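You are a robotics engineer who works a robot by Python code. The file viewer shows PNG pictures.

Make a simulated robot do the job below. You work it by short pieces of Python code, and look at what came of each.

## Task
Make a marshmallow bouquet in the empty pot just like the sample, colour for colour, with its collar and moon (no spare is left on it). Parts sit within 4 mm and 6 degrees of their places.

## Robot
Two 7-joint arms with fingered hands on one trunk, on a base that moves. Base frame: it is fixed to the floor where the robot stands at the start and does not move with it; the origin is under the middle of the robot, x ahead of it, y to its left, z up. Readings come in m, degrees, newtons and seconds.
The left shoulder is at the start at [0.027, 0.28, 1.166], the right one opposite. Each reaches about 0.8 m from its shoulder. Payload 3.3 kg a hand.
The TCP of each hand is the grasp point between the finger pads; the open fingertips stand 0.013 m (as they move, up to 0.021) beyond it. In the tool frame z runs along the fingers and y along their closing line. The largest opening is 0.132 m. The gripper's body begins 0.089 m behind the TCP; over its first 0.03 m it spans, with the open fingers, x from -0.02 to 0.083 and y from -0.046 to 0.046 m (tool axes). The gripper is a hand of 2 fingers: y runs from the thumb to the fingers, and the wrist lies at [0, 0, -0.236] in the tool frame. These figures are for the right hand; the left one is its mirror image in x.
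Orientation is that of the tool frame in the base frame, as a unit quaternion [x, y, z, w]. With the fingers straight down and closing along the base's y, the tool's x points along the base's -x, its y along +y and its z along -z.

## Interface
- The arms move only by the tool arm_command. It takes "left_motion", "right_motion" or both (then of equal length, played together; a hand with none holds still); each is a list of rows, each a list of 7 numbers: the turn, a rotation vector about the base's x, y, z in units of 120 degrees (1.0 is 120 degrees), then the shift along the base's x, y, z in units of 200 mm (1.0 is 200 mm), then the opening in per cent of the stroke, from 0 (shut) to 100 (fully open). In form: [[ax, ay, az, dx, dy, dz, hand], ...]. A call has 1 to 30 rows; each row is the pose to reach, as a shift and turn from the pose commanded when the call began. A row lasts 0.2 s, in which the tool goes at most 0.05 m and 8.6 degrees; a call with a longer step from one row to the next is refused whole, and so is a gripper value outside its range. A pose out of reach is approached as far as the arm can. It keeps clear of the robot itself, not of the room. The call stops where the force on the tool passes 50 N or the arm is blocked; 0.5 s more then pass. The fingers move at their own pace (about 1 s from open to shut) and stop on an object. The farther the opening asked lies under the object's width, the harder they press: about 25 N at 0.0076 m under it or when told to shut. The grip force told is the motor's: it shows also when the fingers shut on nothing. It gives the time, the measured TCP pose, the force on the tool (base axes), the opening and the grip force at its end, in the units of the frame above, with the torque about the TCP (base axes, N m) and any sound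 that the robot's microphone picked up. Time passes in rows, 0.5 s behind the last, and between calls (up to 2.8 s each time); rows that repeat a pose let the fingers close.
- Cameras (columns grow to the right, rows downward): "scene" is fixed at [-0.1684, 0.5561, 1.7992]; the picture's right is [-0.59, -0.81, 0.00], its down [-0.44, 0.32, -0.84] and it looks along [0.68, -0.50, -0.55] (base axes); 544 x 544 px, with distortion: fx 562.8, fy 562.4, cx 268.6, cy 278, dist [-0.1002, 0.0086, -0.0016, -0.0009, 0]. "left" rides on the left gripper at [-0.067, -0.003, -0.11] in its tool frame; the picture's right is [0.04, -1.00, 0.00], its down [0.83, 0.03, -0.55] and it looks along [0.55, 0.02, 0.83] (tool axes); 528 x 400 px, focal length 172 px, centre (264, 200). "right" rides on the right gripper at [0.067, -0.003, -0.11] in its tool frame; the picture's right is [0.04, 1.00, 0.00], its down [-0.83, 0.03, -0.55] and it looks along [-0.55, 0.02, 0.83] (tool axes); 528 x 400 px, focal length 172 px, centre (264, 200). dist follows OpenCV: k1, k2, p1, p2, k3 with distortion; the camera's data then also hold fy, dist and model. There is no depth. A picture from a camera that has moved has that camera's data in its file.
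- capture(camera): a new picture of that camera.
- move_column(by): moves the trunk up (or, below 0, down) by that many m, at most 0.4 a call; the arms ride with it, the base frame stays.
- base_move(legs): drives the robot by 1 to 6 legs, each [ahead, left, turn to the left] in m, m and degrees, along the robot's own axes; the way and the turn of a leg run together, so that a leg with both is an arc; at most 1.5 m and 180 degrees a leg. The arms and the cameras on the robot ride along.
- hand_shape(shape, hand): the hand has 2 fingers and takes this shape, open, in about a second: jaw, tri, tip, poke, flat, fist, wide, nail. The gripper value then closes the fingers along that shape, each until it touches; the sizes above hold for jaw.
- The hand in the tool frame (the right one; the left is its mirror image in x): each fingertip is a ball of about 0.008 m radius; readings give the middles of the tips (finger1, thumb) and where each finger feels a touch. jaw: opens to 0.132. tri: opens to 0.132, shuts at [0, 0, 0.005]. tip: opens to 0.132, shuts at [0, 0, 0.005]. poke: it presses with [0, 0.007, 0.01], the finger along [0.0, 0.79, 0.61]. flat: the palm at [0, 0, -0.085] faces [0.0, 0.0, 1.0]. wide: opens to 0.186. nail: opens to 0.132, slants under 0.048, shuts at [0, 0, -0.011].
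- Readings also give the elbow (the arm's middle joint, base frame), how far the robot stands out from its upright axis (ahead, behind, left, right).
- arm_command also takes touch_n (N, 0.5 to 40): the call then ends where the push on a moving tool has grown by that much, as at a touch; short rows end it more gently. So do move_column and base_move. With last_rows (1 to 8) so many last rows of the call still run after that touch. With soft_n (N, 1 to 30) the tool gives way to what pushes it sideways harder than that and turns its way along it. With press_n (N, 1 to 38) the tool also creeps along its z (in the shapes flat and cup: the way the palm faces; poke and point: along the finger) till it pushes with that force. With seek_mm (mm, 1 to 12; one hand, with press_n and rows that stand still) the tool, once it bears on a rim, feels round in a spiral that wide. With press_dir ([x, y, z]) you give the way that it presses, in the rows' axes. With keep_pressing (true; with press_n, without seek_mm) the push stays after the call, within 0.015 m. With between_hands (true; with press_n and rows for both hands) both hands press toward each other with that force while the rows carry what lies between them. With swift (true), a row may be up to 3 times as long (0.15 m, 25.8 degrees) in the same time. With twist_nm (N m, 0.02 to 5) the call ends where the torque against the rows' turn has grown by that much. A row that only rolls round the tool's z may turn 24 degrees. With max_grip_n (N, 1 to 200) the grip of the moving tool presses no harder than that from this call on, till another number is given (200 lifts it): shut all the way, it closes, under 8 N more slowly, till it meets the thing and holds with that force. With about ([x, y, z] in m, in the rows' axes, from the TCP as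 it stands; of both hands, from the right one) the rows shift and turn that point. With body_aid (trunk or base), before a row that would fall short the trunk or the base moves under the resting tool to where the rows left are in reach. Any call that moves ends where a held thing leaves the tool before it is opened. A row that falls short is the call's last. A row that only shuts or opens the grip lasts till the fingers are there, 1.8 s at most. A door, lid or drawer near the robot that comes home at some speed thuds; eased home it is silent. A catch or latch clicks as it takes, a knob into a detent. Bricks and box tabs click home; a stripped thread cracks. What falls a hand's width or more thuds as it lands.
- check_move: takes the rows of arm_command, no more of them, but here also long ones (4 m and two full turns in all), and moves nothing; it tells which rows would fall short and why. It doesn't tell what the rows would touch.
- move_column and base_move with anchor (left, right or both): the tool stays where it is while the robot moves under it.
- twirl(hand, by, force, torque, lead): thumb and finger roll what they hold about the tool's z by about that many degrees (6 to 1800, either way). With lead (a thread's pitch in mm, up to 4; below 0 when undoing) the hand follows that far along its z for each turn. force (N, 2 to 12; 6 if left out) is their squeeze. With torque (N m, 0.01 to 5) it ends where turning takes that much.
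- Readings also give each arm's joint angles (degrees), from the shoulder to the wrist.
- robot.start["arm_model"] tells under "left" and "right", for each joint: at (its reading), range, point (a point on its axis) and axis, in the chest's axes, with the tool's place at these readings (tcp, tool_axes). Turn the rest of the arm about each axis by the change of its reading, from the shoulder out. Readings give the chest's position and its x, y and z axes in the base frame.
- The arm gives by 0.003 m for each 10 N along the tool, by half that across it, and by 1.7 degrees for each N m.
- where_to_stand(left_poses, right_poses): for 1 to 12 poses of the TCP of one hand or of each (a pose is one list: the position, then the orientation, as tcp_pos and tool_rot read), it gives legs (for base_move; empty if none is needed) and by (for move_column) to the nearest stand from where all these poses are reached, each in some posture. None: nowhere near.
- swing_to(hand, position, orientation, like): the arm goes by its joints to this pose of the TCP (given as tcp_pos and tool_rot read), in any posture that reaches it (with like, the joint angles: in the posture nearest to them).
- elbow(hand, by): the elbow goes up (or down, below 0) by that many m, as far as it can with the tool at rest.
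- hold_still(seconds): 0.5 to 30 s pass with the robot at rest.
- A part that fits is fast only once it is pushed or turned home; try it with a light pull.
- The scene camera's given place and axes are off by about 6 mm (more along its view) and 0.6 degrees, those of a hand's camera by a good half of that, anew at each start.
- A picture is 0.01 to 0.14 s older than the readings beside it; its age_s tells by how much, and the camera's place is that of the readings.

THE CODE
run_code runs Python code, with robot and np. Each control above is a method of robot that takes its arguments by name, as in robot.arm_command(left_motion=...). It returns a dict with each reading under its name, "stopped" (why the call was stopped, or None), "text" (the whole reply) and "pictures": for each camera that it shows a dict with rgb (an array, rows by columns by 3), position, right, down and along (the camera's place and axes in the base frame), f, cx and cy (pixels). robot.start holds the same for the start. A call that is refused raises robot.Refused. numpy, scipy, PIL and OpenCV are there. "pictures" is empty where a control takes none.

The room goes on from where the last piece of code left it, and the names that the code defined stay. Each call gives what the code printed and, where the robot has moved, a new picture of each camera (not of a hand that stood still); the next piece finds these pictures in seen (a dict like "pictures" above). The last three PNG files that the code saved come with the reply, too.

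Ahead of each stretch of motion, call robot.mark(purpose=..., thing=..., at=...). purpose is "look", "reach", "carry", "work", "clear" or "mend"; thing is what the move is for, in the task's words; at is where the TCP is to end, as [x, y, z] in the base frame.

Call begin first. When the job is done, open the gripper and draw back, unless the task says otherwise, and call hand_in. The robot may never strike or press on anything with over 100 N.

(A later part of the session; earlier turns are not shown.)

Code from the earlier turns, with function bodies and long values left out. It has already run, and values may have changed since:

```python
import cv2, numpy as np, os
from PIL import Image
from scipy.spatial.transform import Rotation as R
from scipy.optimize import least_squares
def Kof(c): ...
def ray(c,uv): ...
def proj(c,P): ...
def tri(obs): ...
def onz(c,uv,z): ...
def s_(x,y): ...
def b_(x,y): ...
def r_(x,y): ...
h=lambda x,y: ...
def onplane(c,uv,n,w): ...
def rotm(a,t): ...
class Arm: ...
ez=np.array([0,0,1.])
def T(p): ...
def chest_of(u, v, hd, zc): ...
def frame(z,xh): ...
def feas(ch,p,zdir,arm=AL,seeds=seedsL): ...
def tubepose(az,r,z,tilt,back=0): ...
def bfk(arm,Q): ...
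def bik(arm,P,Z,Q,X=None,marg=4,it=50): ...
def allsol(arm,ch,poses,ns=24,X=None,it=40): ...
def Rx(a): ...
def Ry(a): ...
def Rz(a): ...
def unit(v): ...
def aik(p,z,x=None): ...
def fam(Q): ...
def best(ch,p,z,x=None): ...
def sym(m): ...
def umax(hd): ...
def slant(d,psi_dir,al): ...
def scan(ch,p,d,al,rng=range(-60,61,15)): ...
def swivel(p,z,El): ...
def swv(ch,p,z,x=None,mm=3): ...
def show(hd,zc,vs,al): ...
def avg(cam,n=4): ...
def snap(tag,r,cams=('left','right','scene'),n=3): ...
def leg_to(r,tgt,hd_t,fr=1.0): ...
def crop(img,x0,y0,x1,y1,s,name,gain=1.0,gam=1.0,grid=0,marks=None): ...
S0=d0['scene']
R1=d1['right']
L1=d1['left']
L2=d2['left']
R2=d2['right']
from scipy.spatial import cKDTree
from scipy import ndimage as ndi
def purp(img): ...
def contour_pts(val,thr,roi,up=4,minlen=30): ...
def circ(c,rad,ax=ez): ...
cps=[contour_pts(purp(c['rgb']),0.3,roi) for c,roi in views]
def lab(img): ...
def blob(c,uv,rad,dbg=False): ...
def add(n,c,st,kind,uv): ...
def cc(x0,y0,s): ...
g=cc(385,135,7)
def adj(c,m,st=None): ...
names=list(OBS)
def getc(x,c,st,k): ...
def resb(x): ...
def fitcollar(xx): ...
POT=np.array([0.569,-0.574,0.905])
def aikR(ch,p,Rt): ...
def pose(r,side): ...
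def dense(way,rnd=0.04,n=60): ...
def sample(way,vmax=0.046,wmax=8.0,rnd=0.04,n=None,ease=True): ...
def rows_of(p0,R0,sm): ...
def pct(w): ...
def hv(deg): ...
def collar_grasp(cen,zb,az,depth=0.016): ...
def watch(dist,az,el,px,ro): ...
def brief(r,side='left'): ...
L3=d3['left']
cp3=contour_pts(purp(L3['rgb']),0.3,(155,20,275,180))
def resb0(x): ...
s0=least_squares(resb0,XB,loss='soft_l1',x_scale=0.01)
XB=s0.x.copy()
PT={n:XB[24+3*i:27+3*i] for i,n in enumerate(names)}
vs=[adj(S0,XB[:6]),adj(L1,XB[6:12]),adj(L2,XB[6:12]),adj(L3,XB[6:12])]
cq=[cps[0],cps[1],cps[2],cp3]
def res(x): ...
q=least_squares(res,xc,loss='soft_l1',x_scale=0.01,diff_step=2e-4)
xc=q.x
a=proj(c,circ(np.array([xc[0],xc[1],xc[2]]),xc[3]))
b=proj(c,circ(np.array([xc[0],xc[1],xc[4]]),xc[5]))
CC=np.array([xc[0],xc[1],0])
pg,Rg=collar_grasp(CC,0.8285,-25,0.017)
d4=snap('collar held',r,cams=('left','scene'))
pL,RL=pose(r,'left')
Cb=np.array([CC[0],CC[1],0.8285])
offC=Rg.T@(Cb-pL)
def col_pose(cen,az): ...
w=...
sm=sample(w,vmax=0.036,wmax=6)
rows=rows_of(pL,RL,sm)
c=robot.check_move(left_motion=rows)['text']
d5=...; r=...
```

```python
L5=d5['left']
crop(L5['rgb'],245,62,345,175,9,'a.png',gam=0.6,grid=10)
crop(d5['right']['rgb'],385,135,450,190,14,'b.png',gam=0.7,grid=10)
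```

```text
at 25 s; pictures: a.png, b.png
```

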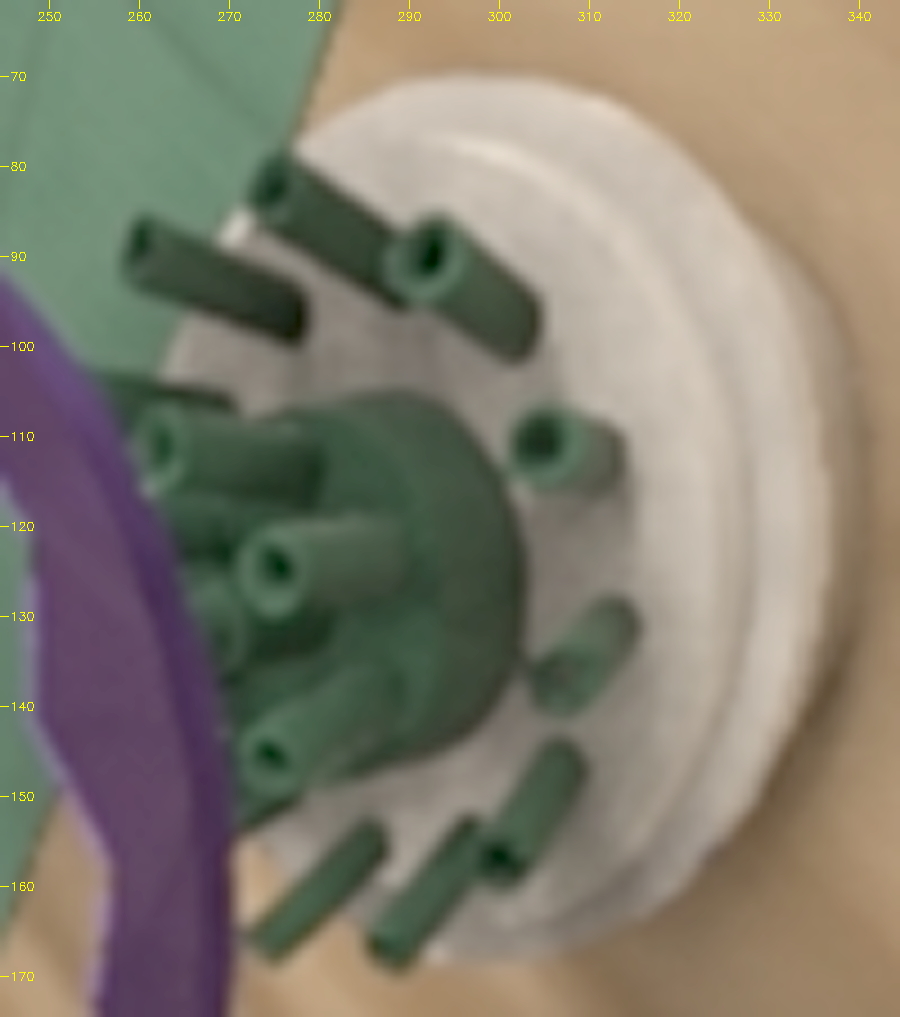

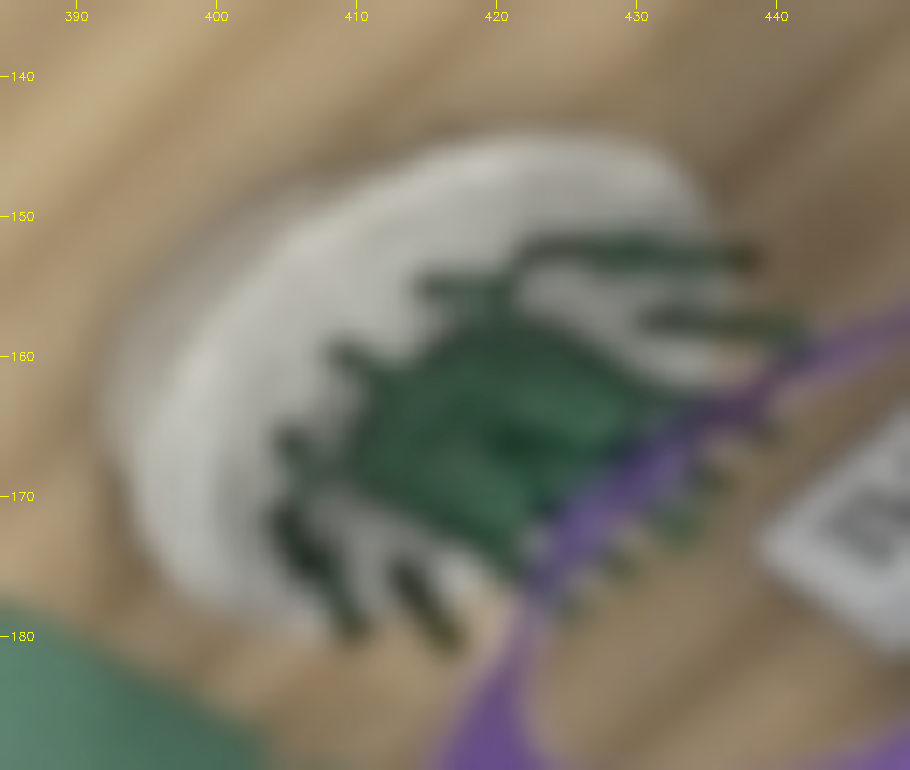

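```python
f=cc(245,62,9)
om=[f(*p) for p in [(141,245),(271,189),(424,260),(545,447),(562,681),(500,857),(392,946),(270,940)]]
of=[f(*p) for p in [(290,318),(402,285),(514,330),(598,458),(614,625),(563,766),(470,840),(370,842)]]
im=[f(*p) for p in [(160,453),(275,571),(272,757)]]
c5=adj(L5,XB[6:12]);cR2=adj(R2,XB[12:18]);cR1=adj(R1,XB[12:18])
for uv in om:
    p=onz(c5,uv,0.905)-POT;print(np.round([np.hypot(p[0],p[1]),np.degrees(np.arctan2(p[1],p[0]))],3))
for uv in im:
    p=onz(c5,uv,0.925)-POT;print('in',np.round([np.hypot(p[0],p[1]),np.degrees(np.arctan2(p[1],p[0]))],3))
for n in names:
    if n[0]=='s': p=PT[n]-np.mean([PT['sG1'],PT['sG9'],PT['sG3'],PT['sG9'],],0)*0;print(n,PT[n])
```

```text
[   0.067 -134.191]
[   0.066 -158.716]
[  0.063 175.411]
[  0.06 147.49]
[  0.055 118.409]
[ 0.05  87.415]
[ 0.047 53.267]
[ 0.046 16.861]
in [   0.035 -152.113]
in [  0.028 159.891]
in [ 0.018 94.769]
sY0 [ 0.8079 -0.5354  0.9705]
sG1 [ 0.7856 -0.5736  0.9703]
sP2 [ 0.7826 -0.6149  0.9724]
sG3 [ 0.8045 -0.6538  0.9719]
sY4 [ 0.8397 -0.6732  0.9732]
sG11 [ 0.8446 -0.5135  0.9717]
sP10 [ 0.887  -0.5145  0.9723]
sG9 [ 0.9239 -0.5363  0.9731]
sW0 [ 0.8368 -0.5663  0.9972]
sB1 [ 0.8262 -0.6055  0.9964]
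sB5 [ 0.875  -0.5551  0.9987]
at 25 s; pictures: none, as the robot has not moved
```

```python
# sample geometry
so={'sY0':0,'sG1':1,'sP2':2,'sG3':3,'sY4':4,'sG11':-1,'sP10':-2,'sG9':-3};si={'sW0':0,'sB1':2,'sB5':-2}
def rs_(x):
    o=[PT[n]-(np.array([x[0],x[1],x[4]])+x[3]*hv(x[2]+30*k)) for n,k in so.items()]+[PT[n]-(np.array([x[0],x[1],x[6]])+x[5]*hv(x[2]+x[7]+30*k)) for n,k in si.items()]
    return np.concatenate(o)
q=least_squares(rs_,[0.865,-0.595,133,0.082,0.972,0.04,0.998,0]);xs=q.x;print('sample',xs,np.abs(q.fun).max())
def ring(x,k,rr,zz): return np.array([x[0],x[1],zz])+rr*hv(x[2]+30*k)
Rm2=[g(378,129),g(398,163),g(384,213),g(228,322),g(178,314)]
Rm1=[cc(275,175,9)(*p) for p in [(392,246),(394,296),(366,343),(199,374),(165,333)]]
def rp(x):
    o=[]
    for i,uv in enumerate(om): o.append(proj(c5,ring(x,7-i,x[3],x[4]))[0]-uv)
    for i,uv in enumerate(of): o.append(0.5*(proj(c5,ring(x,7-i,x[5],x[6]))[0]-uv))
    for k,uv in zip((7,5,3),im): o.append(proj(c5,ring(x,k+x[9],x[7],x[8]))[0]-uv)
    for c,L_ in ((cR2,Rm2),(cR1,Rm1)):
        a=proj(c,[ring(x,k,x[3],x[4]) for k in range(12)])
        for uv in L_:
            dd=a-uv;o.append(0.5*dd[np.argmin(np.linalg.norm(dd,axis=1))])
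    return np.concatenate(o)
q=least_squares(rp,[0.56,-0.575,18,0.056,0.905,0.042,0.87,0.027,0.925,0],x_scale=[.01,.01,1,.01,.01,.01,.01,.01,.01,.1]);xp=q.x;print(xp);print(q.fun.reshape(-1,2).round(1).T)
def tubes_marks(c,x):
    return [(proj(c,[ring(x,k,x[3],x[4]),ring(x,k,x[5],x[6])]),(255,255,0),'l') for k in range(12)]+[(proj(c,[ring(x,k,x[7],x[8]) for k in range(1,12,2)]),(255,0,0))]
crop(L5['rgb'],245,62,345,175,9,'a.png',gam=0.6,marks=tubes_marks(c5,xp))
crop(R2['rgb'],385,135,450,190,14,'b.png',gam=0.7,marks=tubes_marks(cR2,xp))
crop(S0['rgb'],400,280,445,345,14,'c.png',gam=0.7,marks=tubes_marks(adj(S0,XB[:6]),xp))
```

```text
sample [  0.8644  -0.5947 134.0049   0.0831   0.9719   0.0401   0.9974   0.9953] 0.0018853968864400716
[ 0.5581 -0.5761 18.6676  0.0551  0.9089  0.0438  0.8813  0.0253  0.9313 -0.9965]
[[ 0.1  0.5  0.6 -0.3  0.3  0.1 -0.4 -0.3  0.2 -0.1  0.1 -0.2 -0.3 -0.2  0.   0.1  0.1 -0.1 -0.  -0.2  0.1  0.4  0.4  0.5 -0.2 -0.1 -0.1  0.  -0.1]
 [ 0.7  0.1 -0.3 -0.1 -0.4  0.3  0.1  0.2 -0.1 -0.5 -0.2  0.1  0.1 -0.1 -0.2 -0.2 -0.1 -0.1  0.   0.2  0.3  0.3  0.2  0.2  0.3  0.2  0.2  0.1  0.5]]
at 25 s; pictures: a.png, b.png, c.png
```

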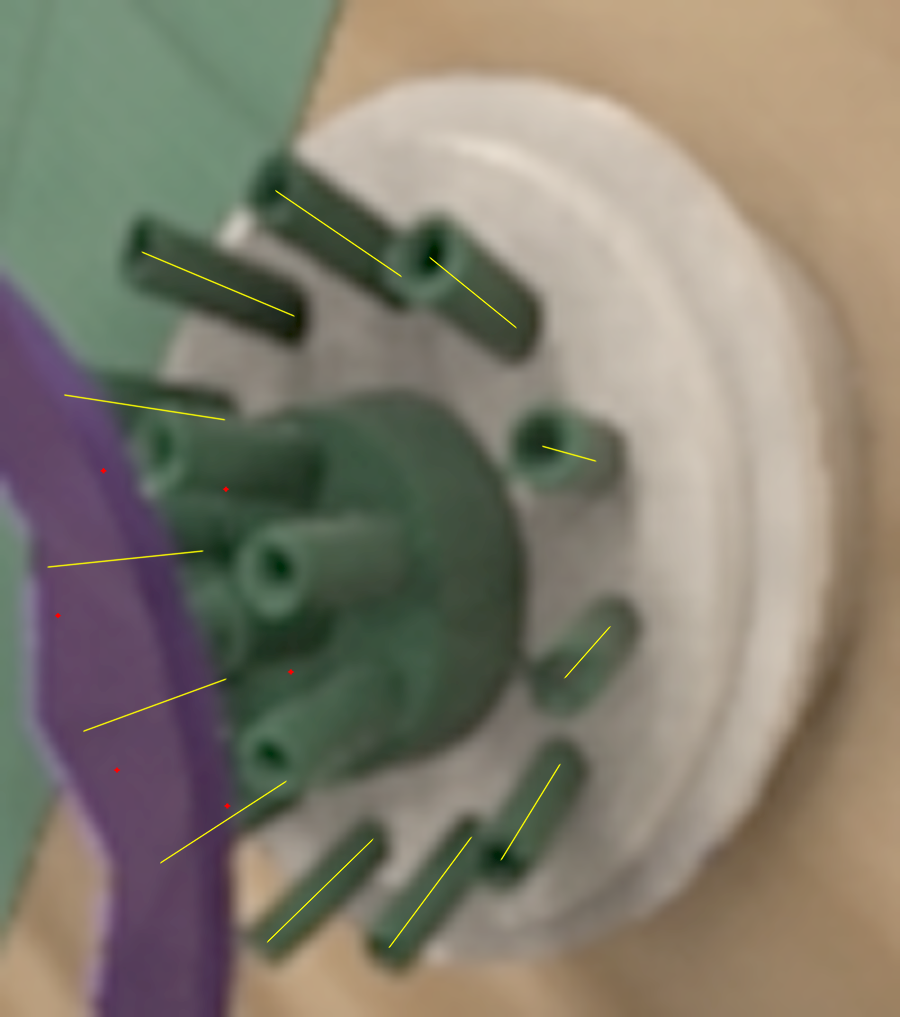

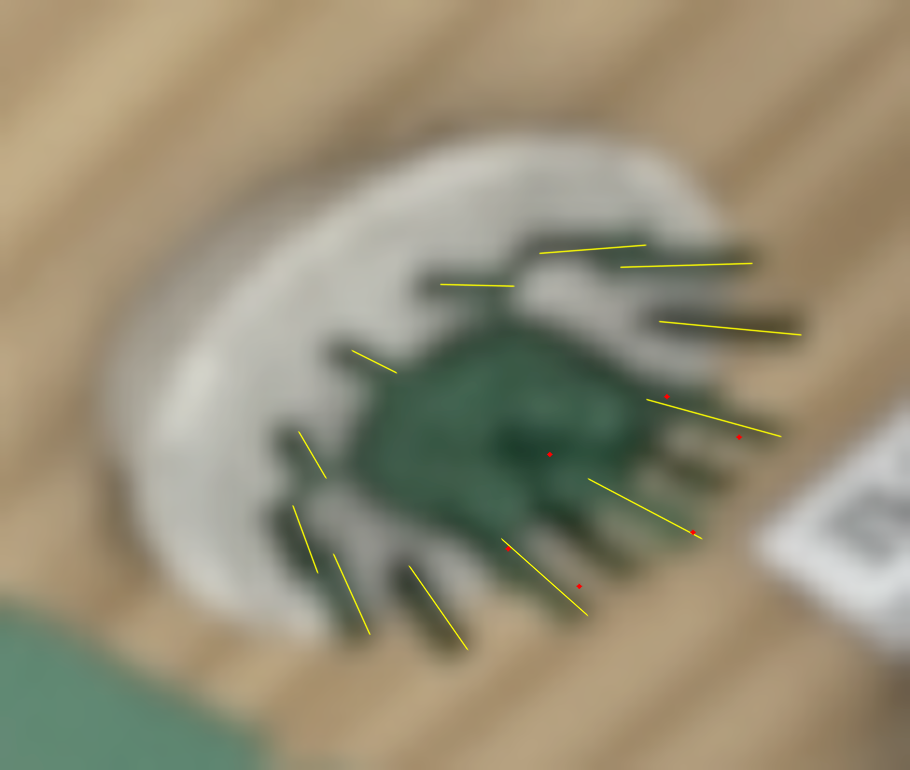

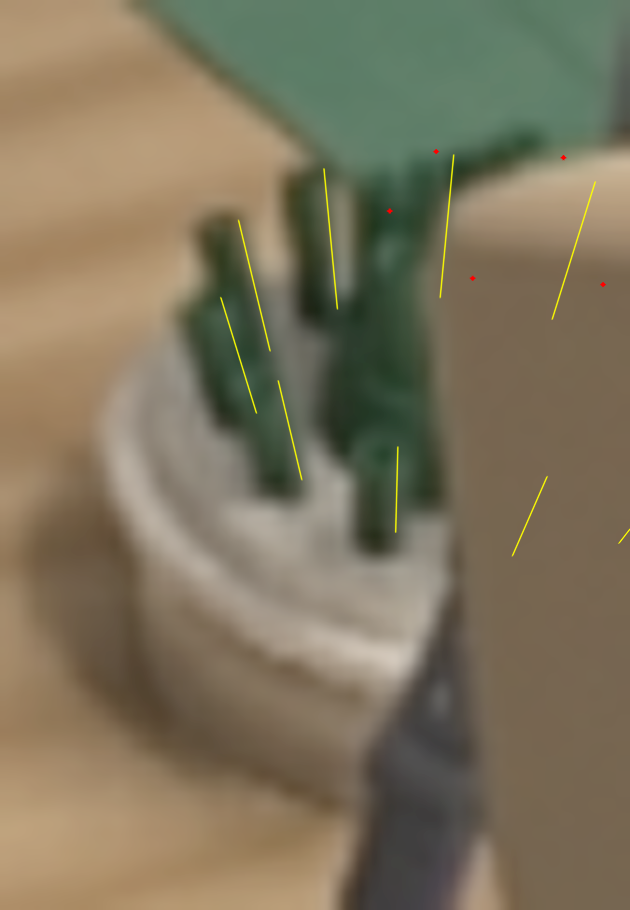

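```python
L4=d4['left']
def maskpts(pts,polys):
    k=np.ones(len(pts),bool)
    for (x0,y0,x1,y1) in polys: k&=~((pts[:,0]>x0)&(pts[:,0]<x1)&(pts[:,1]>y0)&(pts[:,1]<y1))
    return pts[k]
def pc2(c,roi,thr=0.25): return contour_pts(ndi.gaussian_filter(purp(c['rgb']),0.5),thr,roi)
cp4=pc2(L4,(130,0,275,176));cp4=maskpts(cp4,[(180,0,230,25)]);cp5=pc2(L5,(130,0,275,176))
def colmodel(g_,cen,Rm,ph,N):
    r_in,r_p,z_p,r_v,z_v,zl=g_
    a=np.radians(ph)+np.arange(2*N+1)*np.pi/N;ev=np.arange(2*N+1)%2==0
    V=np.stack([np.where(ev,r_p,r_v)*np.cos(a),np.where(ev,r_p,r_v)*np.sin(a),np.where(ev,z_p,z_v)],1)
    t=np.linspace(0,1,24,endpoint=False)[None,:,None];rim=(V[:-1,None]*(1-t)+V[1:,None]*t).reshape(-1,3)
    return [cen+x@Rm.T for x in (rim,circ(np.zeros(3),r_in),circ(np.array([0,0,zl]),r_in))]
c4=adj(L4,XB[6:12]);vv=[adj(L1,XB[6:12]),adj(L2,XB[6:12]),adj(L3,XB[6:12])];cq=[pc2(L1,(0,0,168,142)),pc2(L2,(368,0,528,85)),pc2(L3,(155,20,275,178))]
def dist_to(c,M,pts): return cKDTree(np.vstack([proj(c,m) for m in M])).query(pts)[0]
bestc=None
for N in (30,32,36,40):
  for ph in np.arange(0,360/N,360/N/3):
    def rc(x):
        M=colmodel([x[3],x[4],x[5],x[6],x[7],0.003],x[:3],np.eye(3),x[8],N)
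        return np.concatenate([dist_to(c,M,p) for c,p in zip(vv,cq)])
    q=least_squares(rc,[0.8197,-0.281,0.827,0.063,0.115,0.048,0.11,0.049,ph+30*0+360],loss='soft_l1',f_scale=0.5,x_scale=[.01]*8+[5],diff_step=[1e-4,3e-4,1e-4,1e-3,1e-3,2e-3,1e-3,2e-3,2e-4],max_nfev=25)
    if bestc is None or q.cost<bestc[0]: bestc=(q.cost,N,q.x)
    print(N,round(q.cost),end='; ')
print(bestc)
```

```text
30 559; 30 555; 30 555; 32 555; 32 558; 32 559; 36 447; 36 447; 36 448; 40 513; 40 495; 40 509; (np.float64(447.4084201521863), 36, array([  0.8195,  -0.2808,   0.8287,   0.0625,   0.1179,   0.0455,   0.1102,   0.0484, 361.8519]))
at 25 s; pictures: none, as the robot has not moved
```

```python
_,NP,xk=bestc;GK=[xk[3],xk[4],xk[5],xk[6],xk[7],0.003]
def fitheld(c,pts,cen0,R0):
    def rc(x):
        M=colmodel(GK,cen0+x[:3]-0.1,R.from_rotvec(x[3:]-1).as_matrix()@R0,xk[8],NP);return dist_to(c,M,pts)
    q=least_squares(rc,[.1,.1,.1,1,1,1],loss='soft_l1',f_scale=0.5,x_scale=[.01]*3+[.1]*3,diff_step=1e-3)
    return cen0+q.x[:3]-0.1,R.from_rotvec(q.x[3:]-1).as_matrix()@R0,np.median(q.fun)
def camF(c): return np.array(c['position']),np.stack([c['right'],c['down'],c['along']],1)
ce4,Rc4,e=fitheld(c4,cp4,xk[:3],np.eye(3));print(ce4,np.degrees(R.from_matrix(Rc4).as_rotvec()),e)
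p4,F4=camF(c4);p5,F5=camF(c5)
ce5_0=p5+F5@F4.T@(ce4-p4);R5_0=F5@F4.T@Rc4
ce5,Rc5,e=fitheld(c5,cp5,ce5_0,R5_0);print(ce5_0,ce5,Rc5[:,2],np.degrees(R.from_matrix(Rc5@R5_0.T).as_rotvec()),e)
for nm,c,ce,Rm in (('a',c4,ce4,Rc4),('b',c5,ce5,Rc5)):
    M=colmodel(GK,ce,Rm,xk[8],NP);crop(c['rgb'],130,0,290,200,5,nm+'.png',gam=0.6,marks=[(proj(c,m),(255,255,0),'l') for m in M[:2]])
```

```text
[ 0.8208 -0.2836  0.8261] [-1.0959  0.1862  0.723 ] 0.8481427874363143
[ 0.5722 -0.5756  0.9836] [ 0.5675 -0.5686  0.9809] [ 0.019  -0.0749  0.997 ] [ 4.9296  0.2857 -1.0183] 1.5100841527959097
at 25 s; pictures: a.png, b.png
```

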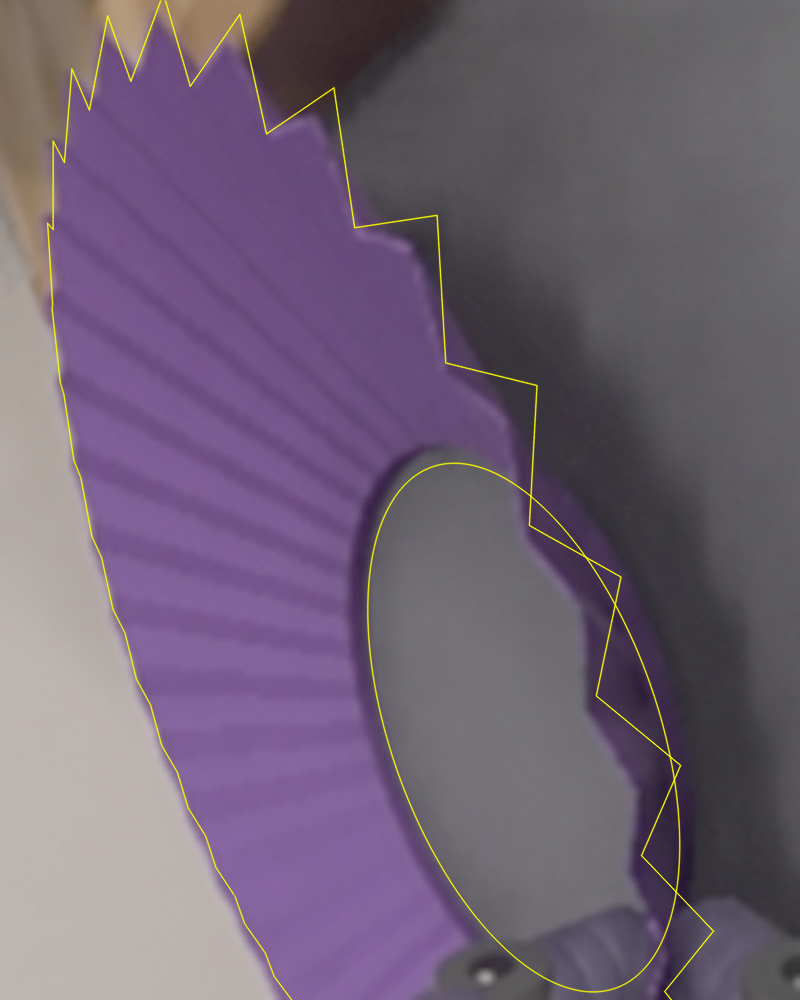

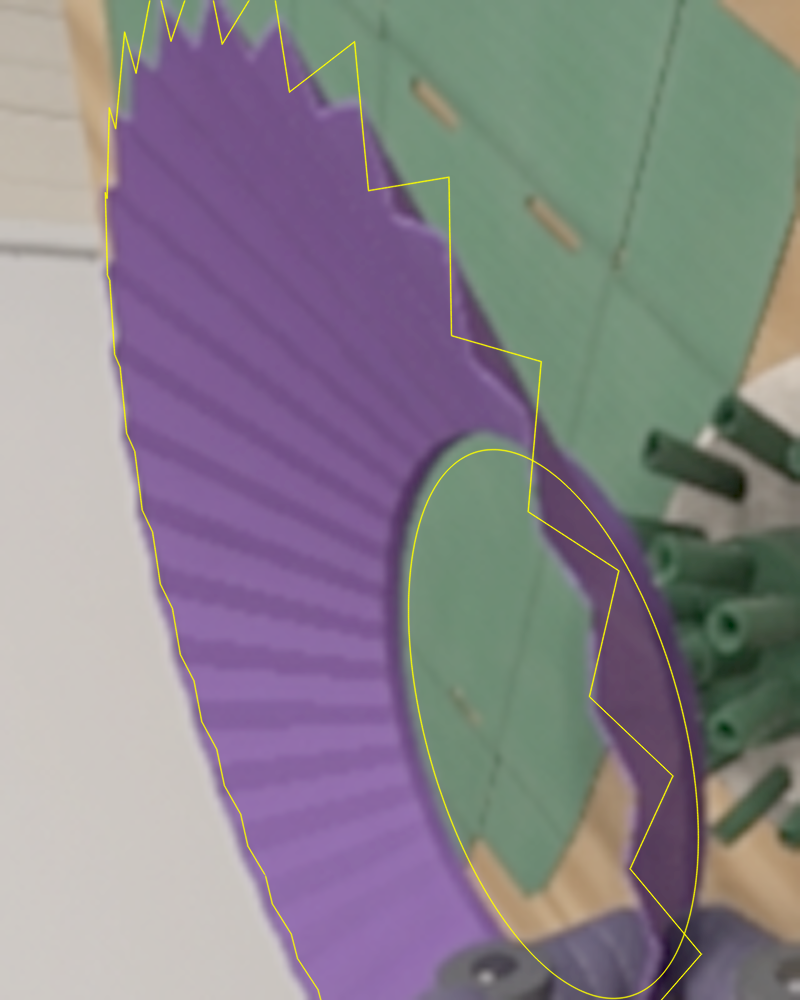

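```python
a=crop(L4['rgb'],135,0,275,185,6,None,gam=0.55,gain=1.2,grid=10);Image.fromarray(a).save('a.png')
a=crop(L5['rgb'],135,0,275,185,6,None,gam=0.55,gain=1.2,grid=10);Image.fromarray(a).save('b.png')
a=crop(L3['rgb'],150,20,275,185,6,None,gam=0.55,gain=1.2,grid=10);Image.fromarray(a).save('c.png')
```

```text
at 25 s; pictures: a.png, b.png, c.png
```

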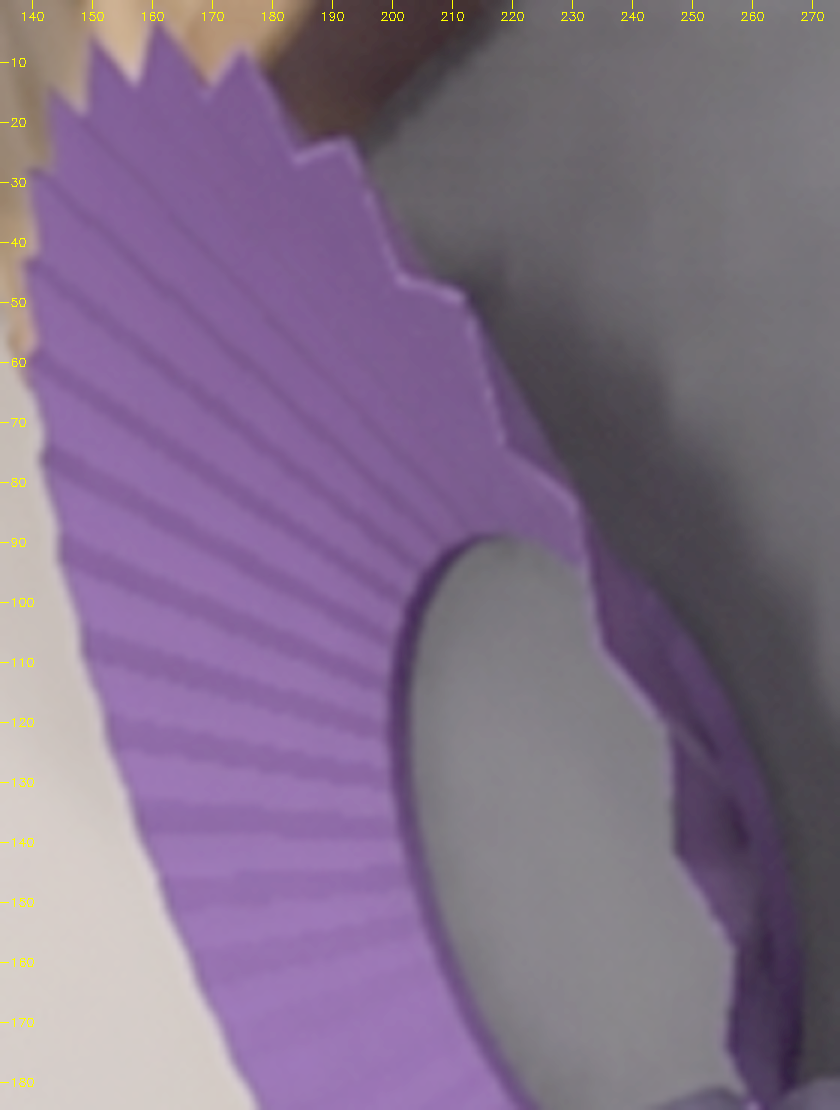

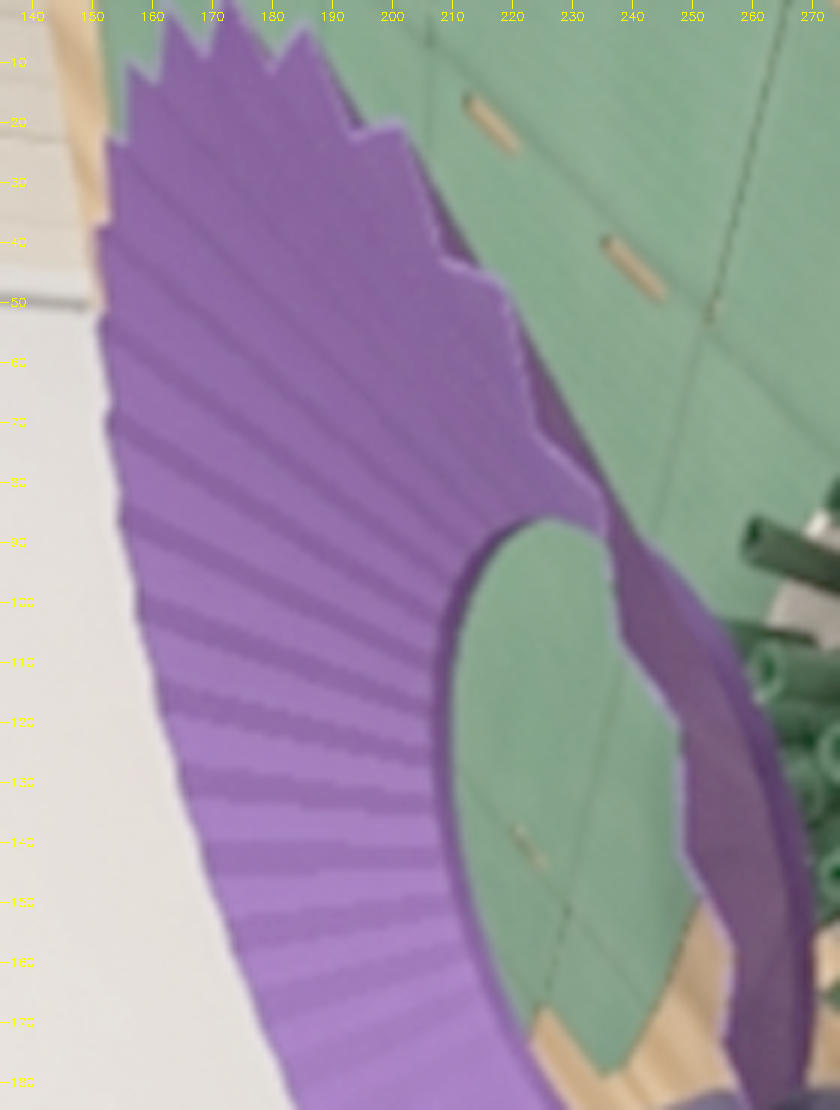

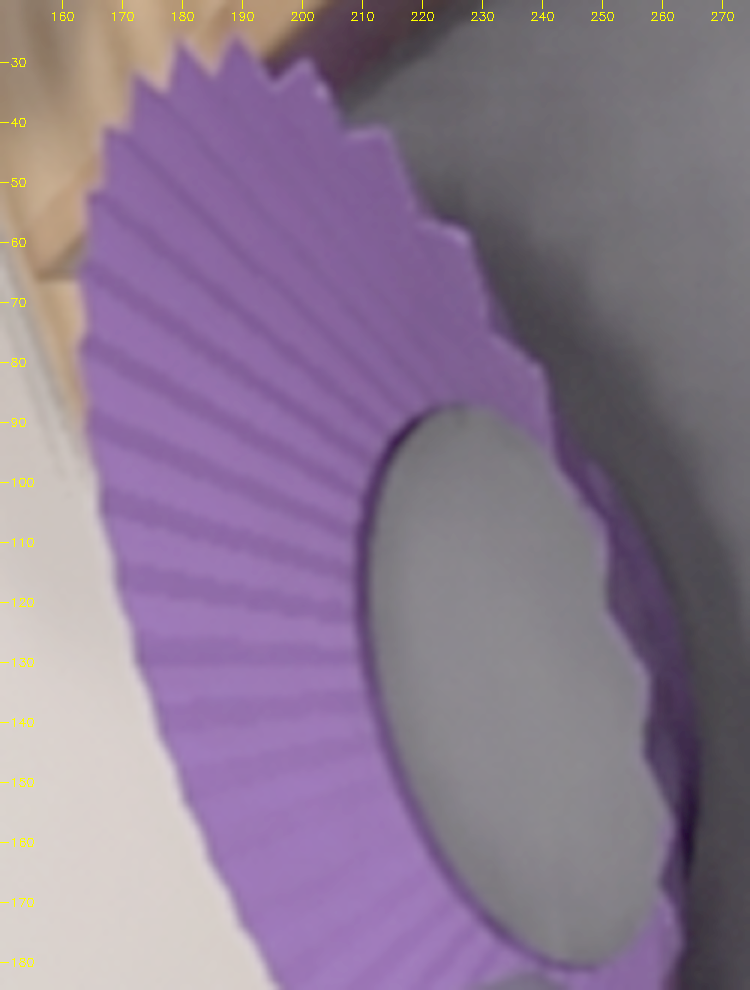

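```python
f=cc(135,0,6);f3=cc(150,20,6)
# vertex index: even = peak; 0 = topmost peak
V4={-10:(30,349),-8:(27,260),-6:(31,168),-4:(52,88),-3:(85,118),-2:(94,37),-1:(137,90),0:(159,20),1:(208,101),2:(243,47),3:(296,163),4:(348,143),5:(400,280),6:(464,297),7:(503,447),8:(577,505),9:(600,647),10:(668,732),11:(675,853),12:(736,948),13:(726,1043)}
V5={-10:(99,317),-8:(97,227),-6:(107,138),-4:(128,62),-3:(158,88),-2:(168,6),-1:(205,60),1:(273,73),2:(305,22),3:(353,138),4:(402,123),5:(441,263),6:(505,287),7:(537,432),8:(602,497),9:(622,637),10:(679,727),11:(683,853),12:(734,950),13:(723,1043)}
V3={-10:(79,267),-8:(89,193),-6:(107,126),-4:(136,71),-3:(164,95),-2:(180,40),-1:(214,80),0:(237,36),1:(274,92),2:(306,60),3:(346,140),4:(386,130),5:(420,220),6:(467,232),7:(490,333),8:(541,368),9:(556,460),10:(607,527),11:(607,606),12:(652,684),13:(646,752),14:(676,828),15:(662,882)}
B4=[(500,535),(460,552),(430,595),(413,665),(411,740),(415,830),(433,915),(465,1000),(520,1085),(560,552)]
T4=[(455,545),(420,578),(397,630),(388,720),(392,820),(410,915),(445,1000),(500,1085)]
B5=[(550,519),(510,533),(477,575),(458,640),(452,730),(457,830),(475,920),(510,1000),(555,1085),(590,528)]
T5=[(505,527),(466,565),(443,625),(432,720),(437,820),(455,915),(490,1000),(535,1085)]
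B3=[(460,405),(420,425),(387,475),(371,560),(375,660),(397,760),(435,850),(490,915),(575,964),(640,935),(520,425)]
O4=[(660,595),(720,680),(770,790),(797,910),(804,1000),(798,1070)];O5=[(680,562),(740,645),(785,760),(812,890),(816,980),(811,1070)]
def colm(gk,cen,Rm,ph,idx):
    idx=np.array(idx);a=np.radians(ph+5.0*idx);ev=idx%2==0
    return cen+np.stack([np.where(ev,gk[1],gk[3])*np.cos(a),np.where(ev,gk[1],gk[3])*np.sin(a),np.where(ev,gk[2],gk[4])],1)@Rm.T
def sdist(c,curve,pts):
    a=proj(c,curve);pts=np.array(pts);i=np.clip(cKDTree(a).query(pts)[1],1,len(a)-2);t=unit(a[i+1]-a[i-1]);d=pts-a[i];return d[:,0]*t[:,1]-d[:,1]*t[:,0]
c3=adj(L3,XB[6:12])
p=onz(c3,f3(237,36),0.875)-xk[:3];ph0=np.degrees(np.arctan2(p[1],p[0]));p=onz(c3,f3(306,60),0.875)-xk[:3];sg=np.sign(np.degrees(np.arctan2(p[1],p[0]))-ph0);print(ph0,sg)
def colres(c,gk,cen,Rm,ph,V,B,T_,O,ff):
    o=[(proj(c,colm(gk,cen,Rm,ph,[int(sg)*k for k in V]))-np.array([ff(*v) for v in V.values()])).ravel()]
    for pts,rr,zz in ((B,gk[0],0),(T_,gk[0],gk[5]),(O,gk[0]+gk[6],0)):
        if pts: o.append(sdist(c,cen+circ(np.array([0,0,zz]),rr)@Rm.T,[ff(*v) for v in pts]))
    return np.concatenate(o)
tip5=pose(d5['r'],'left');tip4=pose(d4['r'],'left');gp4=tip4[0]+tip4[1][:,2]*0.004
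def rc(x):
    gk=x[:7];cen=x[7:10];ph=x[10]
    o=[colres(c3,gk,cen,np.eye(3),ph,V3,B3,[],[],f3)]
    R4=R.from_rotvec(x[14:17]).as_matrix();ce4=cen+x[11:14];o.append(colres(c4,gk,ce4,R4,ph,V4,B4,T4,O4,f))
    dR=R.from_rotvec(x[20:23]).as_matrix();ce=gp4+dR@(ce4-gp4)+x[17:20]
    ce5=p5+F5@F4.T@(ce-p4);R5=F5@F4.T@dR@R4;o.append(colres(c5,gk,ce5,R5,ph,V5,B5,T5,O5,f))
    o+=[x[11:14]/0.0015*.3,x[14:17]/0.008*.3,x[17:20]/0.001*.3,(cen-xk[:3])/0.0015*.3]
    rc.out=(ce5,R5,ce4);return np.concatenate(o)
q=least_squares(rc,np.r_[0.063,0.115,0.047,0.11,0.047,0.004,0.002,xk[:3],ph0,np.zeros(12)],x_scale=[.01]*10+[5]+[.01]*3+[.1]*3+[.01]*3+[.1]*3);rc(q.x)
xg=q.x;print(xg[:7],xg[7:11],xg[11:17],xg[17:20],np.degrees(xg[20:23]),'rms',np.sqrt(np.mean(q.fun**2)));ce5,Rc5,ce4=rc.out;print(ce5,Rc5[:,2],ce4)
# pot rim and disc
f9=cc(245,62,9)
rim=[(320,127),(400,85),(490,72),(600,100),(690,160),(760,250),(812,400),(832,530),(812,680),(760,790),(690,880),(600,940),(500,963),(200,280),(165,360)]
disc=[(440,143),(520,157),(600,205),(680,310),(730,450),(745,560),(715,720),(640,840),(520,920)]
for pts in (rim,disc):
    q=least_squares(lambda x:sdist(c5,circ(np.array([xp[0],xp[1],x[1]]),x[0]),[f9(*v) for v in pts]),[0.07,0.87],x_scale=0.01);print(q.x,q.fun.round(1))
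```

```text
-125.59281301388722 -1.0
[0.0638 0.1135 0.0476 0.1085 0.0477 0.0048 0.0049] [   0.8198   -0.2818    0.8293 -128.2252] [-0.0012 -0.0022 -0.0009  0.002   0.0059 -0.0124] [ 0.     -0.0001  0.0003] [ 2.7062  2.5997 -1.6712] rms 0.4697847685552363
[ 0.5676 -0.5727  0.9802] [-0.0006 -0.0711  0.9974] [ 0.8186 -0.284   0.8284]
[0.0694 0.8683] [ 0.2  0.6  0.9  0.9  0.3 -0.2 -0.  -0.9 -1.1 -0.3 -0.1  0.1  0.1 -0.5 -1.4]
[0.0602 0.8742] [ 0.1  0.2  0.2  0.4  0.2 -0.5 -0.5 -0.  -0.3]
at 25 s; pictures: none, as the robot has not moved
```

```python
def minrot(a,b):
    c=np.cross(a,b);s=np.linalg.norm(c);return np.eye(3) if s<1e-9 else rotm(c,np.arctan2(s,a@b))
pL,RL=pose(r,'left');dR=minrot(Rc5[:,2],ez)
def tcp_for(cen): return np.array(cen)+dR@(pL-ce5),dR@RL
w=[(pL,RL,0),tcp_for([xp[0],xp[1],0.95])+(0,),tcp_for([xp[0],xp[1],0.892])+(0,)]
sm=sample(w,vmax=0.02,wmax=3,rnd=0.015);rows=rows_of(pL,RL,sm);c=robot.check_move(left_motion=rows)['text'];print(len(rows),c)
if c.startswith('every'):
    r=robot.arm_command(left_motion=rows);brief(r);print(w[-1][0])
    d6=snap('collar low',r,cams=('left',));L6=d6['left'];crop(L6['rgb'],135,0,320,200,5,'a.png',gam=0.55,gain=1.1,grid=10)
```

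```text
7 every row is in reach
left fingertips at the last pose, as now bent (base frame): [[0.529, -0.487, 0.928], [0.527, -0.48, 0.921]]
t 26.6 stop None p [0.5266, -0.4814, 0.9253] F [0.1, -0.1, -0.7] open 0.0 grip 17.8 q [-19.2, 19.0, -29.1, 105.1, 32.5, -34.2, 16.4] chest z 1.4201
   left_touch [[-0.0002, 0.0014, 0.004], [0.0002, -0.0005, 0.0033]]
   left joints allow a turn about the tool's z of [250.0, -140.0]
[ 0.528  -0.4791  0.9284]
at 27 s; pictures: scene, left, a.png
```

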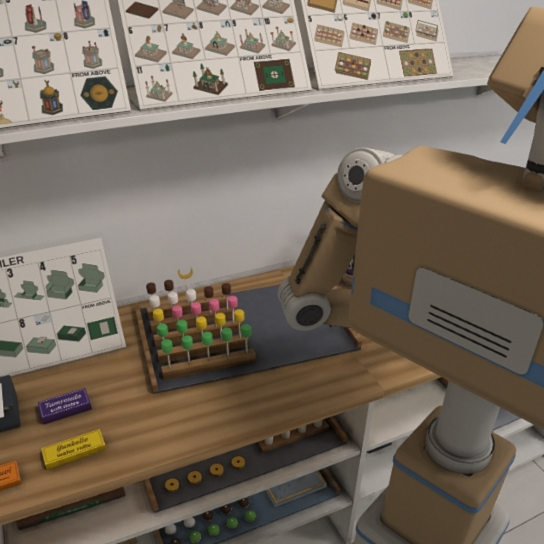

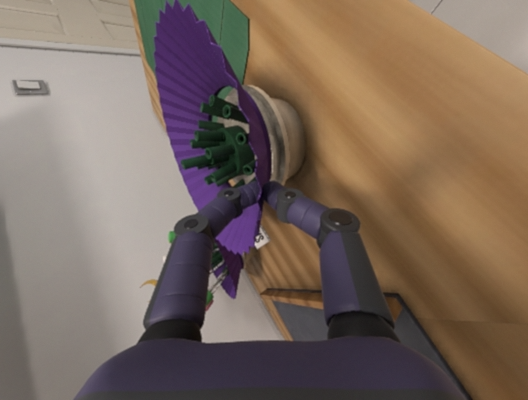

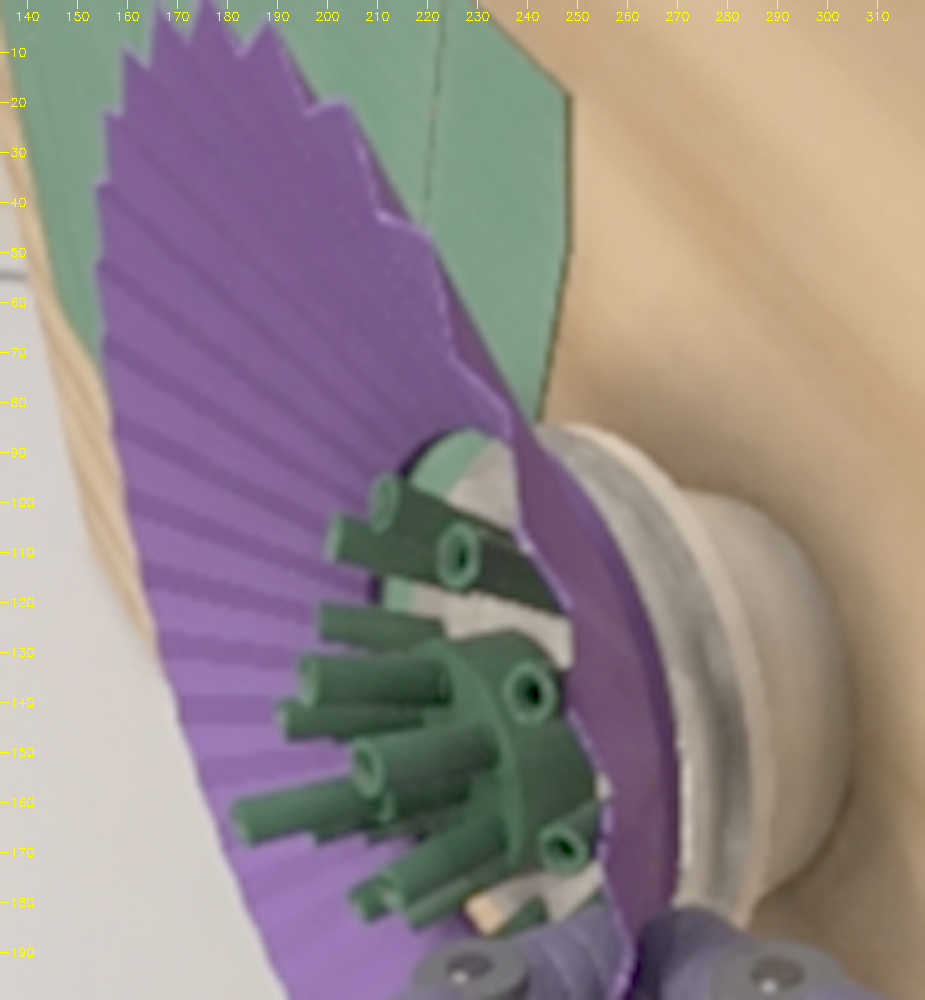

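```python
c6=adj(L6,XB[6:12])
crop(L6['rgb'],175,78,310,195,8,'a.png',gam=0.55,gain=1.1,grid=10,marks=[(proj(c6,[ring(xp,k,xp[3],xp[4]) for k in range(12)]),(255,255,0)),(proj(c6,[ring(xp,k,xp[7],xp[8]) for k in range(0,12,2)]),(255,0,0)),(proj(c6,circ(np.array([xp[0],xp[1],0.8683]),0.0694)),(0,255,255),'l')])
crop(L6['rgb'],135,0,275,185,6,'b.png',gam=0.55,gain=1.2,grid=10)
crop(L6['rgb'],175,78,310,195,8,'c.png',gam=0.55,gain=1.1,grid=10)
```

```text
at 27 s; pictures: a.png, b.png, c.png
```

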